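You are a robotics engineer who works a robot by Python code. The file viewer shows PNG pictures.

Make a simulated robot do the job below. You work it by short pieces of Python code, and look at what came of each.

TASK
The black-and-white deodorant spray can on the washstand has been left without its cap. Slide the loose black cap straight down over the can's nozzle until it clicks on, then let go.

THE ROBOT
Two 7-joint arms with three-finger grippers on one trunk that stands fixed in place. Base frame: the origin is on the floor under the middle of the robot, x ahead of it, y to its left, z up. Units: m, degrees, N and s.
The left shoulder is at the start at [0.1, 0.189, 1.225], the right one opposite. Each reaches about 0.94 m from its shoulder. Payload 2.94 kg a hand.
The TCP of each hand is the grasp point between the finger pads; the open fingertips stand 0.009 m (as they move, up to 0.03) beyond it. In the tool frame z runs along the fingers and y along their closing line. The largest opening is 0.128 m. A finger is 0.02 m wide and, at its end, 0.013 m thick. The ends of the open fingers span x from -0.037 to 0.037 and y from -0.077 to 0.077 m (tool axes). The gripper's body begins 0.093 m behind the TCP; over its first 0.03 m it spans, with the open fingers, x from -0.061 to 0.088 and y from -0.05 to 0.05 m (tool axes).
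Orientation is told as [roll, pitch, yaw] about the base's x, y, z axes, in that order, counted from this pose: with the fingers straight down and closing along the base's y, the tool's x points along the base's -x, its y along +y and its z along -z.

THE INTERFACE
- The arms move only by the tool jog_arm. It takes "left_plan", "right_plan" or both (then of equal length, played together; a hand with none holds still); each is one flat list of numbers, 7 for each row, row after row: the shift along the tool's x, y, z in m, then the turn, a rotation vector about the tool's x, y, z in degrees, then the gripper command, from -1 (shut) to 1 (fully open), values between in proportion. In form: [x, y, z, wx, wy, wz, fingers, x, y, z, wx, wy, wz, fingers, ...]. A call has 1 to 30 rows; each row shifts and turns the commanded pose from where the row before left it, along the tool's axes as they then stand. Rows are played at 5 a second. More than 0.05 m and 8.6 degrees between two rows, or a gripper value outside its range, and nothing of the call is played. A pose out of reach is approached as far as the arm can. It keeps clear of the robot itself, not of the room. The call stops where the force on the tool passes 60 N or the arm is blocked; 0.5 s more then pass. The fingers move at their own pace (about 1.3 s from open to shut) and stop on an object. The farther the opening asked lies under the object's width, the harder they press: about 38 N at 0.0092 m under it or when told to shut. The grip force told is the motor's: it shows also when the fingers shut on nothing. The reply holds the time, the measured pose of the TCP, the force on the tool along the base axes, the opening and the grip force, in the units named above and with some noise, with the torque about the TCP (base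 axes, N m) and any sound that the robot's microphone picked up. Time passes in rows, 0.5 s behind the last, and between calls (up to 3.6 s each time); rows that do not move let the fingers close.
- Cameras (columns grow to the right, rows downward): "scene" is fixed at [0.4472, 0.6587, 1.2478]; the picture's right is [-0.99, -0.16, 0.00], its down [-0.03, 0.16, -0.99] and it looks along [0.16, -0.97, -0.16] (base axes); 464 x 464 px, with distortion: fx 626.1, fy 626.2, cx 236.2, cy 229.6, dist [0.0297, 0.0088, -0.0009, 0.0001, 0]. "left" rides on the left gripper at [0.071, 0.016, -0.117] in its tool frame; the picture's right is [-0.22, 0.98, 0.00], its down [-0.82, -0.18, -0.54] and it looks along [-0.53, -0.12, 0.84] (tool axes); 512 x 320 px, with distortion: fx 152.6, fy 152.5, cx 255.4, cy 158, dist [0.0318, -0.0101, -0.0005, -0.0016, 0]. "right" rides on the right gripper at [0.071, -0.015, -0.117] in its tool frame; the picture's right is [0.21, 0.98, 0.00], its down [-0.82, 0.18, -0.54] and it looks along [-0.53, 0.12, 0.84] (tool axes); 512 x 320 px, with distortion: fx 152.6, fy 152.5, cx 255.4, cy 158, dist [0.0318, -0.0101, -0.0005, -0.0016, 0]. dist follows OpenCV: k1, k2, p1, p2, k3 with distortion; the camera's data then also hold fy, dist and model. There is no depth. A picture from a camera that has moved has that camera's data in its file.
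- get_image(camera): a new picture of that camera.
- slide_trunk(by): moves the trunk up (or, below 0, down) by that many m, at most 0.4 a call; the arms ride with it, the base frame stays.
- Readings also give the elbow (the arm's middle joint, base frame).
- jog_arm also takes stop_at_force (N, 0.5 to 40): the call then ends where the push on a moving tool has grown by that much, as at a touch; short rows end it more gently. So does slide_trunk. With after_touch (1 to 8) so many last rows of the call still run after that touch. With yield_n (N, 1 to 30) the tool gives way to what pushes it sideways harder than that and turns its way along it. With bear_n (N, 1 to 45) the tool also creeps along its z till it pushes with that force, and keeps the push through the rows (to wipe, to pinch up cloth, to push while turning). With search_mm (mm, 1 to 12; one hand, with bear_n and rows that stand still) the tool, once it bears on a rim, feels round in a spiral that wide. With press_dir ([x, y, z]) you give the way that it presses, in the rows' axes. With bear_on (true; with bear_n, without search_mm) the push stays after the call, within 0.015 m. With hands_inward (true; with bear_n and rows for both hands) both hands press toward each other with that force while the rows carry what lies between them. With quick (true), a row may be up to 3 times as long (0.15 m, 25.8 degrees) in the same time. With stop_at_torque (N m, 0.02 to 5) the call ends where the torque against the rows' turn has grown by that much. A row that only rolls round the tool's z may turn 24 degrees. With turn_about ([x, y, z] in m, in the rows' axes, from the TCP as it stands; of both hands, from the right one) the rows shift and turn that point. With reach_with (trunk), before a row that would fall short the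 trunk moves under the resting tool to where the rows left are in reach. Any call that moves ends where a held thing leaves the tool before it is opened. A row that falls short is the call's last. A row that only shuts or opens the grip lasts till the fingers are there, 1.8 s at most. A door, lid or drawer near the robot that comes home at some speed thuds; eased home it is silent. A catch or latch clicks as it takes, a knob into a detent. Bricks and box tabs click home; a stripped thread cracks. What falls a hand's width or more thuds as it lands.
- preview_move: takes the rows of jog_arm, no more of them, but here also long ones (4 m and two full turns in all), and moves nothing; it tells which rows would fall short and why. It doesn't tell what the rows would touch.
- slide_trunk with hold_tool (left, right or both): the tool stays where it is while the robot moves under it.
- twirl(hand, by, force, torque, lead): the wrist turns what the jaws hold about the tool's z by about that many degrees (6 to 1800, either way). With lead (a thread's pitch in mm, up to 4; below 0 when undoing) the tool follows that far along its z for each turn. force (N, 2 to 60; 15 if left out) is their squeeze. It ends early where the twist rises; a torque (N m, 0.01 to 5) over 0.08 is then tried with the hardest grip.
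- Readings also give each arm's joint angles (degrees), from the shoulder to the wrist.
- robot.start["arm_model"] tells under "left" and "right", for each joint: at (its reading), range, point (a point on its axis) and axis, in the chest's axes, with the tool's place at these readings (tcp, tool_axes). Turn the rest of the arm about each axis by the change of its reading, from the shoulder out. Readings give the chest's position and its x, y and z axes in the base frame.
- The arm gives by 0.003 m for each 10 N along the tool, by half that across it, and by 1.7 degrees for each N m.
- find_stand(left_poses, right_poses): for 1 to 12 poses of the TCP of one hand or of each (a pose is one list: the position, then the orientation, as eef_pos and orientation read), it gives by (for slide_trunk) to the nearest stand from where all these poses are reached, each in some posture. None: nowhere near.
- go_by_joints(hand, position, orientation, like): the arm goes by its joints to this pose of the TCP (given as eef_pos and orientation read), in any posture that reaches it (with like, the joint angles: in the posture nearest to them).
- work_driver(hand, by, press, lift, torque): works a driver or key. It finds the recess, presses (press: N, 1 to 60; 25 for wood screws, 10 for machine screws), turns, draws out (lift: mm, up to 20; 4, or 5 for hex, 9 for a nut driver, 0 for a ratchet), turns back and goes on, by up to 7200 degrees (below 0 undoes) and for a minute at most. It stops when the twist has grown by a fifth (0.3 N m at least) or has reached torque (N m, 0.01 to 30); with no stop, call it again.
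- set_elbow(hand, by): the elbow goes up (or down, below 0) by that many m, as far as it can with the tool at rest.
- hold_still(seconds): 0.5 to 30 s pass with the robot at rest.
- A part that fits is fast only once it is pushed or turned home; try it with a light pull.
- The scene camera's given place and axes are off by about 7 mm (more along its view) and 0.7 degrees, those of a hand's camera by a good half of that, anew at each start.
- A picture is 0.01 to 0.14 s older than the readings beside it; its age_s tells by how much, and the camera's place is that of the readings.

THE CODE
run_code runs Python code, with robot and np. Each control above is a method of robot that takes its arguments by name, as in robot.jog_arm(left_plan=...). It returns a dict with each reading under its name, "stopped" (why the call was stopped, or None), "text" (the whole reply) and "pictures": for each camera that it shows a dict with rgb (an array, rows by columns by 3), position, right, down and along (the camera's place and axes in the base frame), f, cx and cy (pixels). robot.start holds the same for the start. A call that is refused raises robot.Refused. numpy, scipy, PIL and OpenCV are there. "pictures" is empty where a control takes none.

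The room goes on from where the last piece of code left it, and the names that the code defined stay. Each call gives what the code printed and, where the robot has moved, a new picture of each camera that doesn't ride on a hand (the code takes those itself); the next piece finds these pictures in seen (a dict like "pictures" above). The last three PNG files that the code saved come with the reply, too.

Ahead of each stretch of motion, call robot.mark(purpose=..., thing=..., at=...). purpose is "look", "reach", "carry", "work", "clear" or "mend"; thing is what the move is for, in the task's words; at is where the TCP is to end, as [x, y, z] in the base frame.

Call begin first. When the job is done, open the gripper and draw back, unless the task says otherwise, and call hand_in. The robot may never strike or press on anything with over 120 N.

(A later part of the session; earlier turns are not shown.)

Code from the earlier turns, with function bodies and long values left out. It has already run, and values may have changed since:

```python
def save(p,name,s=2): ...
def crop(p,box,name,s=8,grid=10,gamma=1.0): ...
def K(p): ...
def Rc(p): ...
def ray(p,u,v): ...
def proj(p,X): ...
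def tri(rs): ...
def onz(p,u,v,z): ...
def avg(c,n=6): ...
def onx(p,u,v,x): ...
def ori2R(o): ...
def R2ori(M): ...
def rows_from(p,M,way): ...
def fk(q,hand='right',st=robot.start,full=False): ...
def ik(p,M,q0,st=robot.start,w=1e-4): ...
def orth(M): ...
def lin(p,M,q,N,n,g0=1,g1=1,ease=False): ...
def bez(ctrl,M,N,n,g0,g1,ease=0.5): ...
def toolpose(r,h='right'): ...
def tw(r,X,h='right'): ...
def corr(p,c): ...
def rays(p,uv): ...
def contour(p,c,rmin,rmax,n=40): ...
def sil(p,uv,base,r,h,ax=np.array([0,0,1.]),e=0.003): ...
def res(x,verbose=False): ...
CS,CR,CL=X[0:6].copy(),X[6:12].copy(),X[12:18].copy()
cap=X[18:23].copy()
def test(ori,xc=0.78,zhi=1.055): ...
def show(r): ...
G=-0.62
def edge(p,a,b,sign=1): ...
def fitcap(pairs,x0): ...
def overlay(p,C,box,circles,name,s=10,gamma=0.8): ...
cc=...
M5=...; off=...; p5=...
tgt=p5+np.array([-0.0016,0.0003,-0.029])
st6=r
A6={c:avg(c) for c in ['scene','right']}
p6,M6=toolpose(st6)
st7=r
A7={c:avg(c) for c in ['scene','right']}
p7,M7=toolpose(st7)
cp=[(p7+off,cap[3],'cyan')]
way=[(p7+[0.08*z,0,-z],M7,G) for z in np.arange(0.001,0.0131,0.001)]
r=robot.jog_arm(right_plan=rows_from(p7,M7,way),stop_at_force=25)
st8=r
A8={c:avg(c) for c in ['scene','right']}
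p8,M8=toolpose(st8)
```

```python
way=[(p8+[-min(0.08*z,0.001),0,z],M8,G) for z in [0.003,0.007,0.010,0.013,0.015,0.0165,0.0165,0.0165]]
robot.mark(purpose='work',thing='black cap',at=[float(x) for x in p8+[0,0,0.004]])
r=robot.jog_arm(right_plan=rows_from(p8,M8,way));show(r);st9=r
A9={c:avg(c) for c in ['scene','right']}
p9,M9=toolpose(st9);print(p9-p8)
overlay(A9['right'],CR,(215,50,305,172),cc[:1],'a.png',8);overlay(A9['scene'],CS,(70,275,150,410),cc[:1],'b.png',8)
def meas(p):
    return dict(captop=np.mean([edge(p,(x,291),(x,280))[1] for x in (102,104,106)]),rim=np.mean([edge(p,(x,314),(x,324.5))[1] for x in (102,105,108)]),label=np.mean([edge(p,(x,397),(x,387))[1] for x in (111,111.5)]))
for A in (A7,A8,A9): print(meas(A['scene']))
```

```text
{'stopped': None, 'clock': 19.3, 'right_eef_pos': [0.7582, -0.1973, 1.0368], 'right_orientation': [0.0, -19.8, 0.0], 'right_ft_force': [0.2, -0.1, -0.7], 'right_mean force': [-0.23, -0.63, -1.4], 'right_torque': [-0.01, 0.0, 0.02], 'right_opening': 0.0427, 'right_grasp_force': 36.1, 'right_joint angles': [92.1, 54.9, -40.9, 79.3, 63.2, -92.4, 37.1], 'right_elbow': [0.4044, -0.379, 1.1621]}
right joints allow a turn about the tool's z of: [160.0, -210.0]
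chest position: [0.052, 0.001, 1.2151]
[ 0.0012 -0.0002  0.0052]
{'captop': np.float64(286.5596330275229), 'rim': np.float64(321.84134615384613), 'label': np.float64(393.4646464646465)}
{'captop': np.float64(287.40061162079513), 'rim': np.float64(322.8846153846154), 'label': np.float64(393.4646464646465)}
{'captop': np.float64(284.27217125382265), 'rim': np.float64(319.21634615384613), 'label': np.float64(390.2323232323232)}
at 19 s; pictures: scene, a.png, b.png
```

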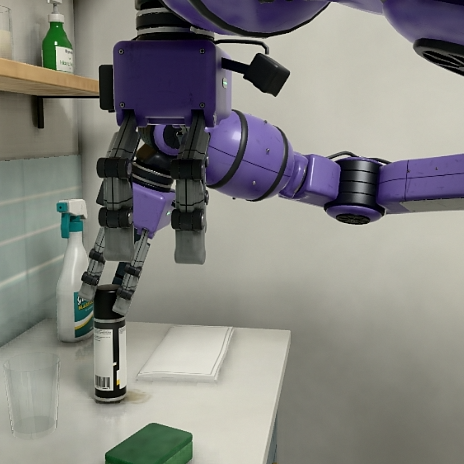

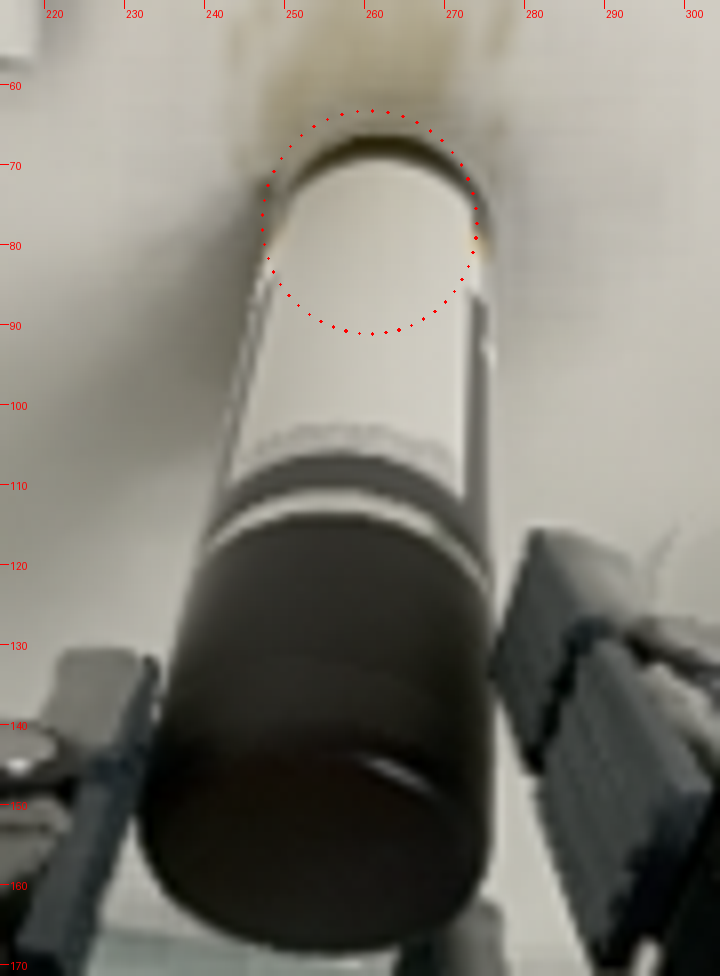

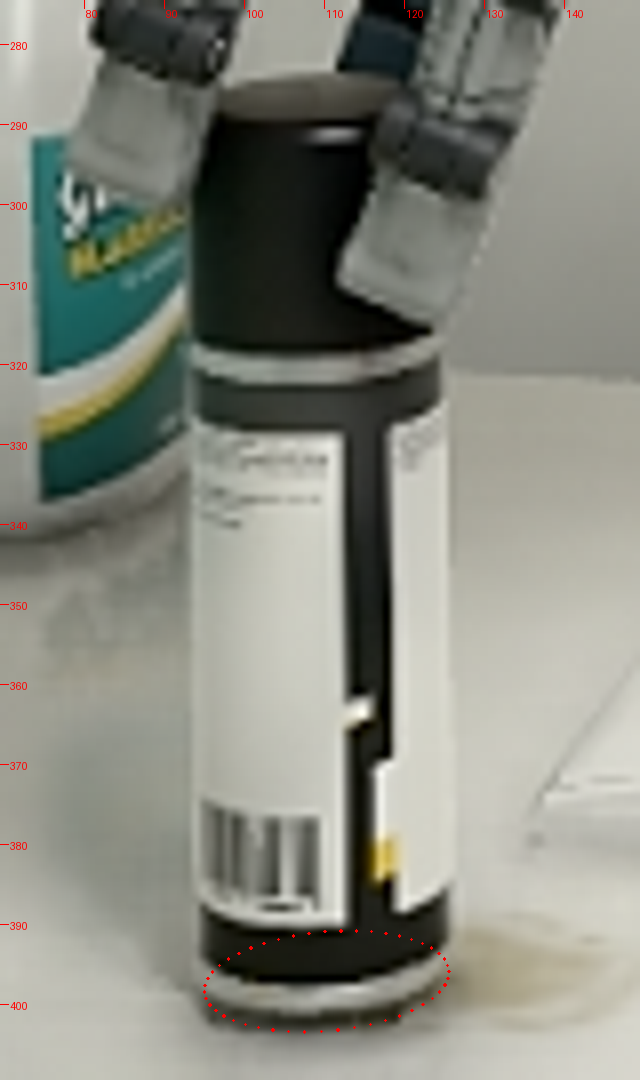

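```python
way=[(p9+[0,0,-z],M9,G) for z in [0.002,0.004,0.0055,0.0068,0.0075,0.0075,0.0075]]
robot.mark(purpose='carry',thing='deodorant spray can',at=[float(x) for x in p9+[0,0,-0.005]])
r=robot.jog_arm(right_plan=rows_from(p9,M9,way),stop_at_force=6);show(r);st10=r
p10,M10=toolpose(st10);print(meas(avg('scene')))
end=np.array([0.62,-0.21,1.10])
wayout=[(p10,M10,g) for g in [-0.3,-0.05,0.2,0.35]]+bez([p10,p10+[-0.04,0,0.03],end],M10,M10,8,0.35,1,ease=0.8)
print(robot.preview_move(right_plan=rows_from(p10,M10,wayout))['text'])
```

```text
{'stopped': "stopped in row 7 (right hand): the force on the tool changed by as much as was asked; the commanded pose now lies on the row's line, as far along as the tool got", 'clock': 21.2, 'right_eef_pos': [0.7567, -0.1964, 1.0317], 'right_orientation': [0.0, -20.3, 0.0], 'right_ft_force': [-0.7, 0.3, -0.8], 'right_mean force': [0.02, 0.55, 6.38], 'right_torque': [0.0, 0.0, -0.02], 'right_opening': 0.0427, 'right_grasp_force': 36.3, 'right_joint angles': [91.6, 54.8, -41.0, 79.6, 62.7, -91.9, 37.3], 'right_elbow': [0.4077, -0.378, 1.1615]}
right joints allow a turn about the tool's z of: [200.0, -210.0]
chest position: [0.0517, 0.0011, 1.2151]
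stopped in row 7 (right hand): the force on the tool changed by as much as was asked; the commanded pose now lies on the row's line, as far along as the tool got
{'captop': np.float64(287.2324159021407), 'rim': np.float64(322.4807692307692), 'label': np.float64(393.4646464646465)}
every row is in reach
at 21 s; pictures: scene
```

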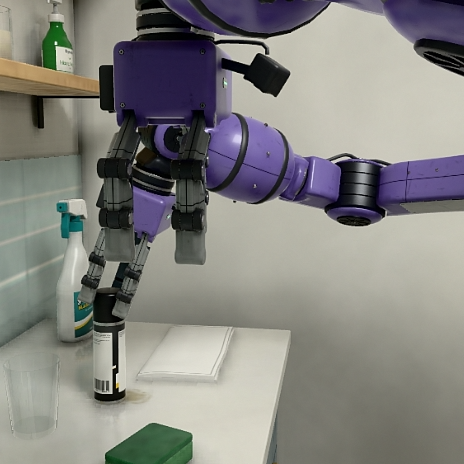

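```python
robot.mark(purpose='clear',thing='black cap',at=[float(x) for x in end])
r=robot.jog_arm(right_plan=[0,0,0,0,0,0,0.25]);print(r['right_opening'],r['stopped'])
if r['right_opening']>0.07:
    wayout=bez([p10,p10+[-0.04,0,0.03],end],M10,M10,8,0.35,1,ease=0.8)
    r=robot.jog_arm(right_plan=rows_from(p10,M10,wayout));show(r)
A11={c:avg(c) for c in ['scene','right']}
print(meas(A11['scene']))
crop(A11['scene'],(0,260,240,464),'a.png',4);save(A11['right'],'b.png',2)
```

```text
0.0802 None
{'stopped': None, 'clock': 24.0, 'right_eef_pos': [0.6215, -0.2124, 1.1005], 'right_orientation': [0.1, -20.2, 0.0], 'right_ft_force': [0.0, 0.2, -0.4], 'right_torque': [0.01, 0.0, -0.03], 'right_opening': 0.1279, 'right_grasp_force': 0.1, 'right_joint angles': [86.5, 70.3, -33.4, 109.6, 75.2, -101.1, 52.8], 'right_elbow': [0.3465, -0.4561, 1.1913]}
right joints allow a turn about the tool's z of: [120.0, -120.0]
chest position: [0.0516, 0.0004, 1.2158]
{'captop': np.float64(287.53516819571865), 'rim': np.float64(323.3894230769231), 'label': np.float64(394.020202020202)}
at 24 s; pictures: scene, a.png, b.png
```

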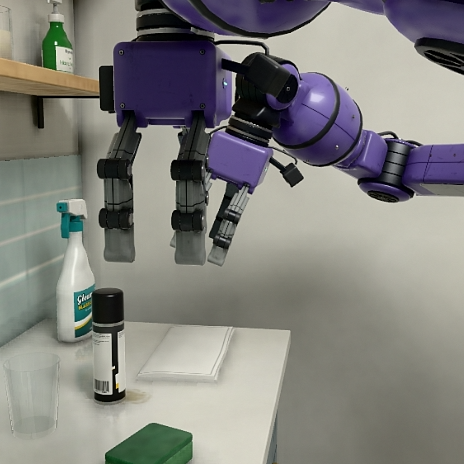

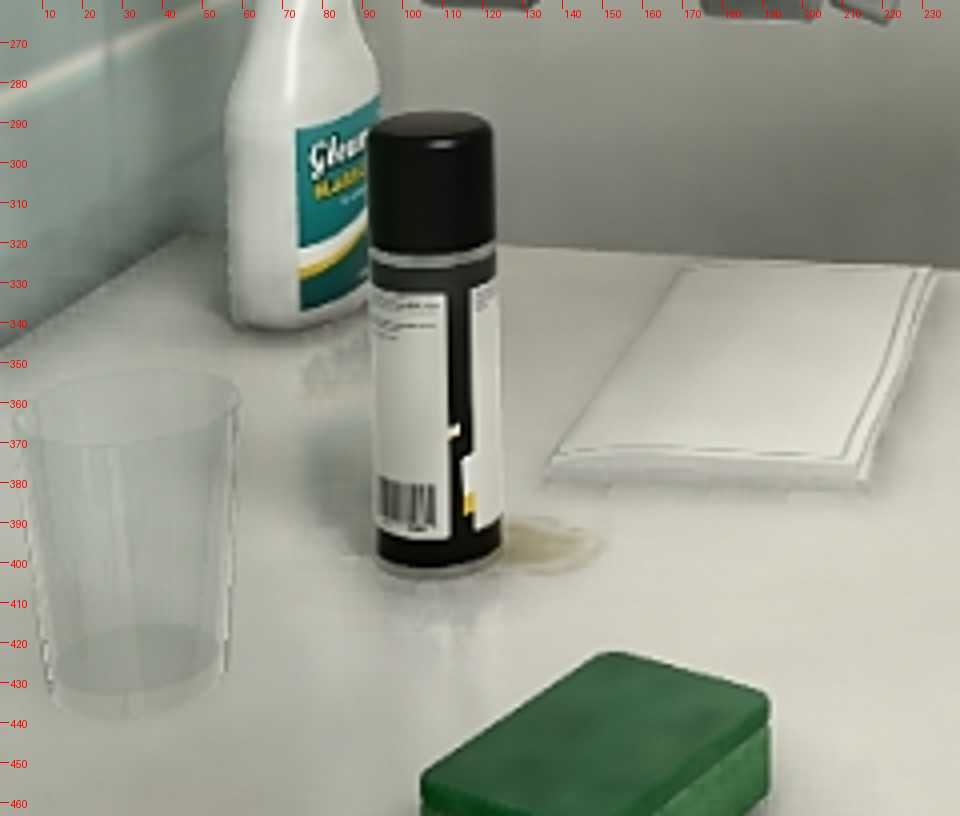

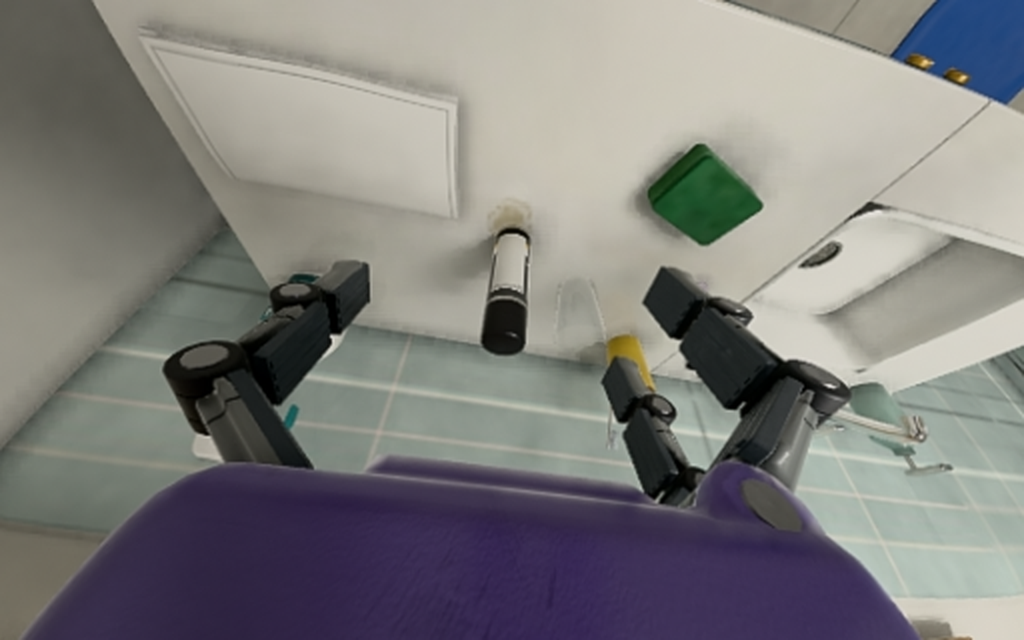

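Request:
hand_in()

```text
Handed in.
```

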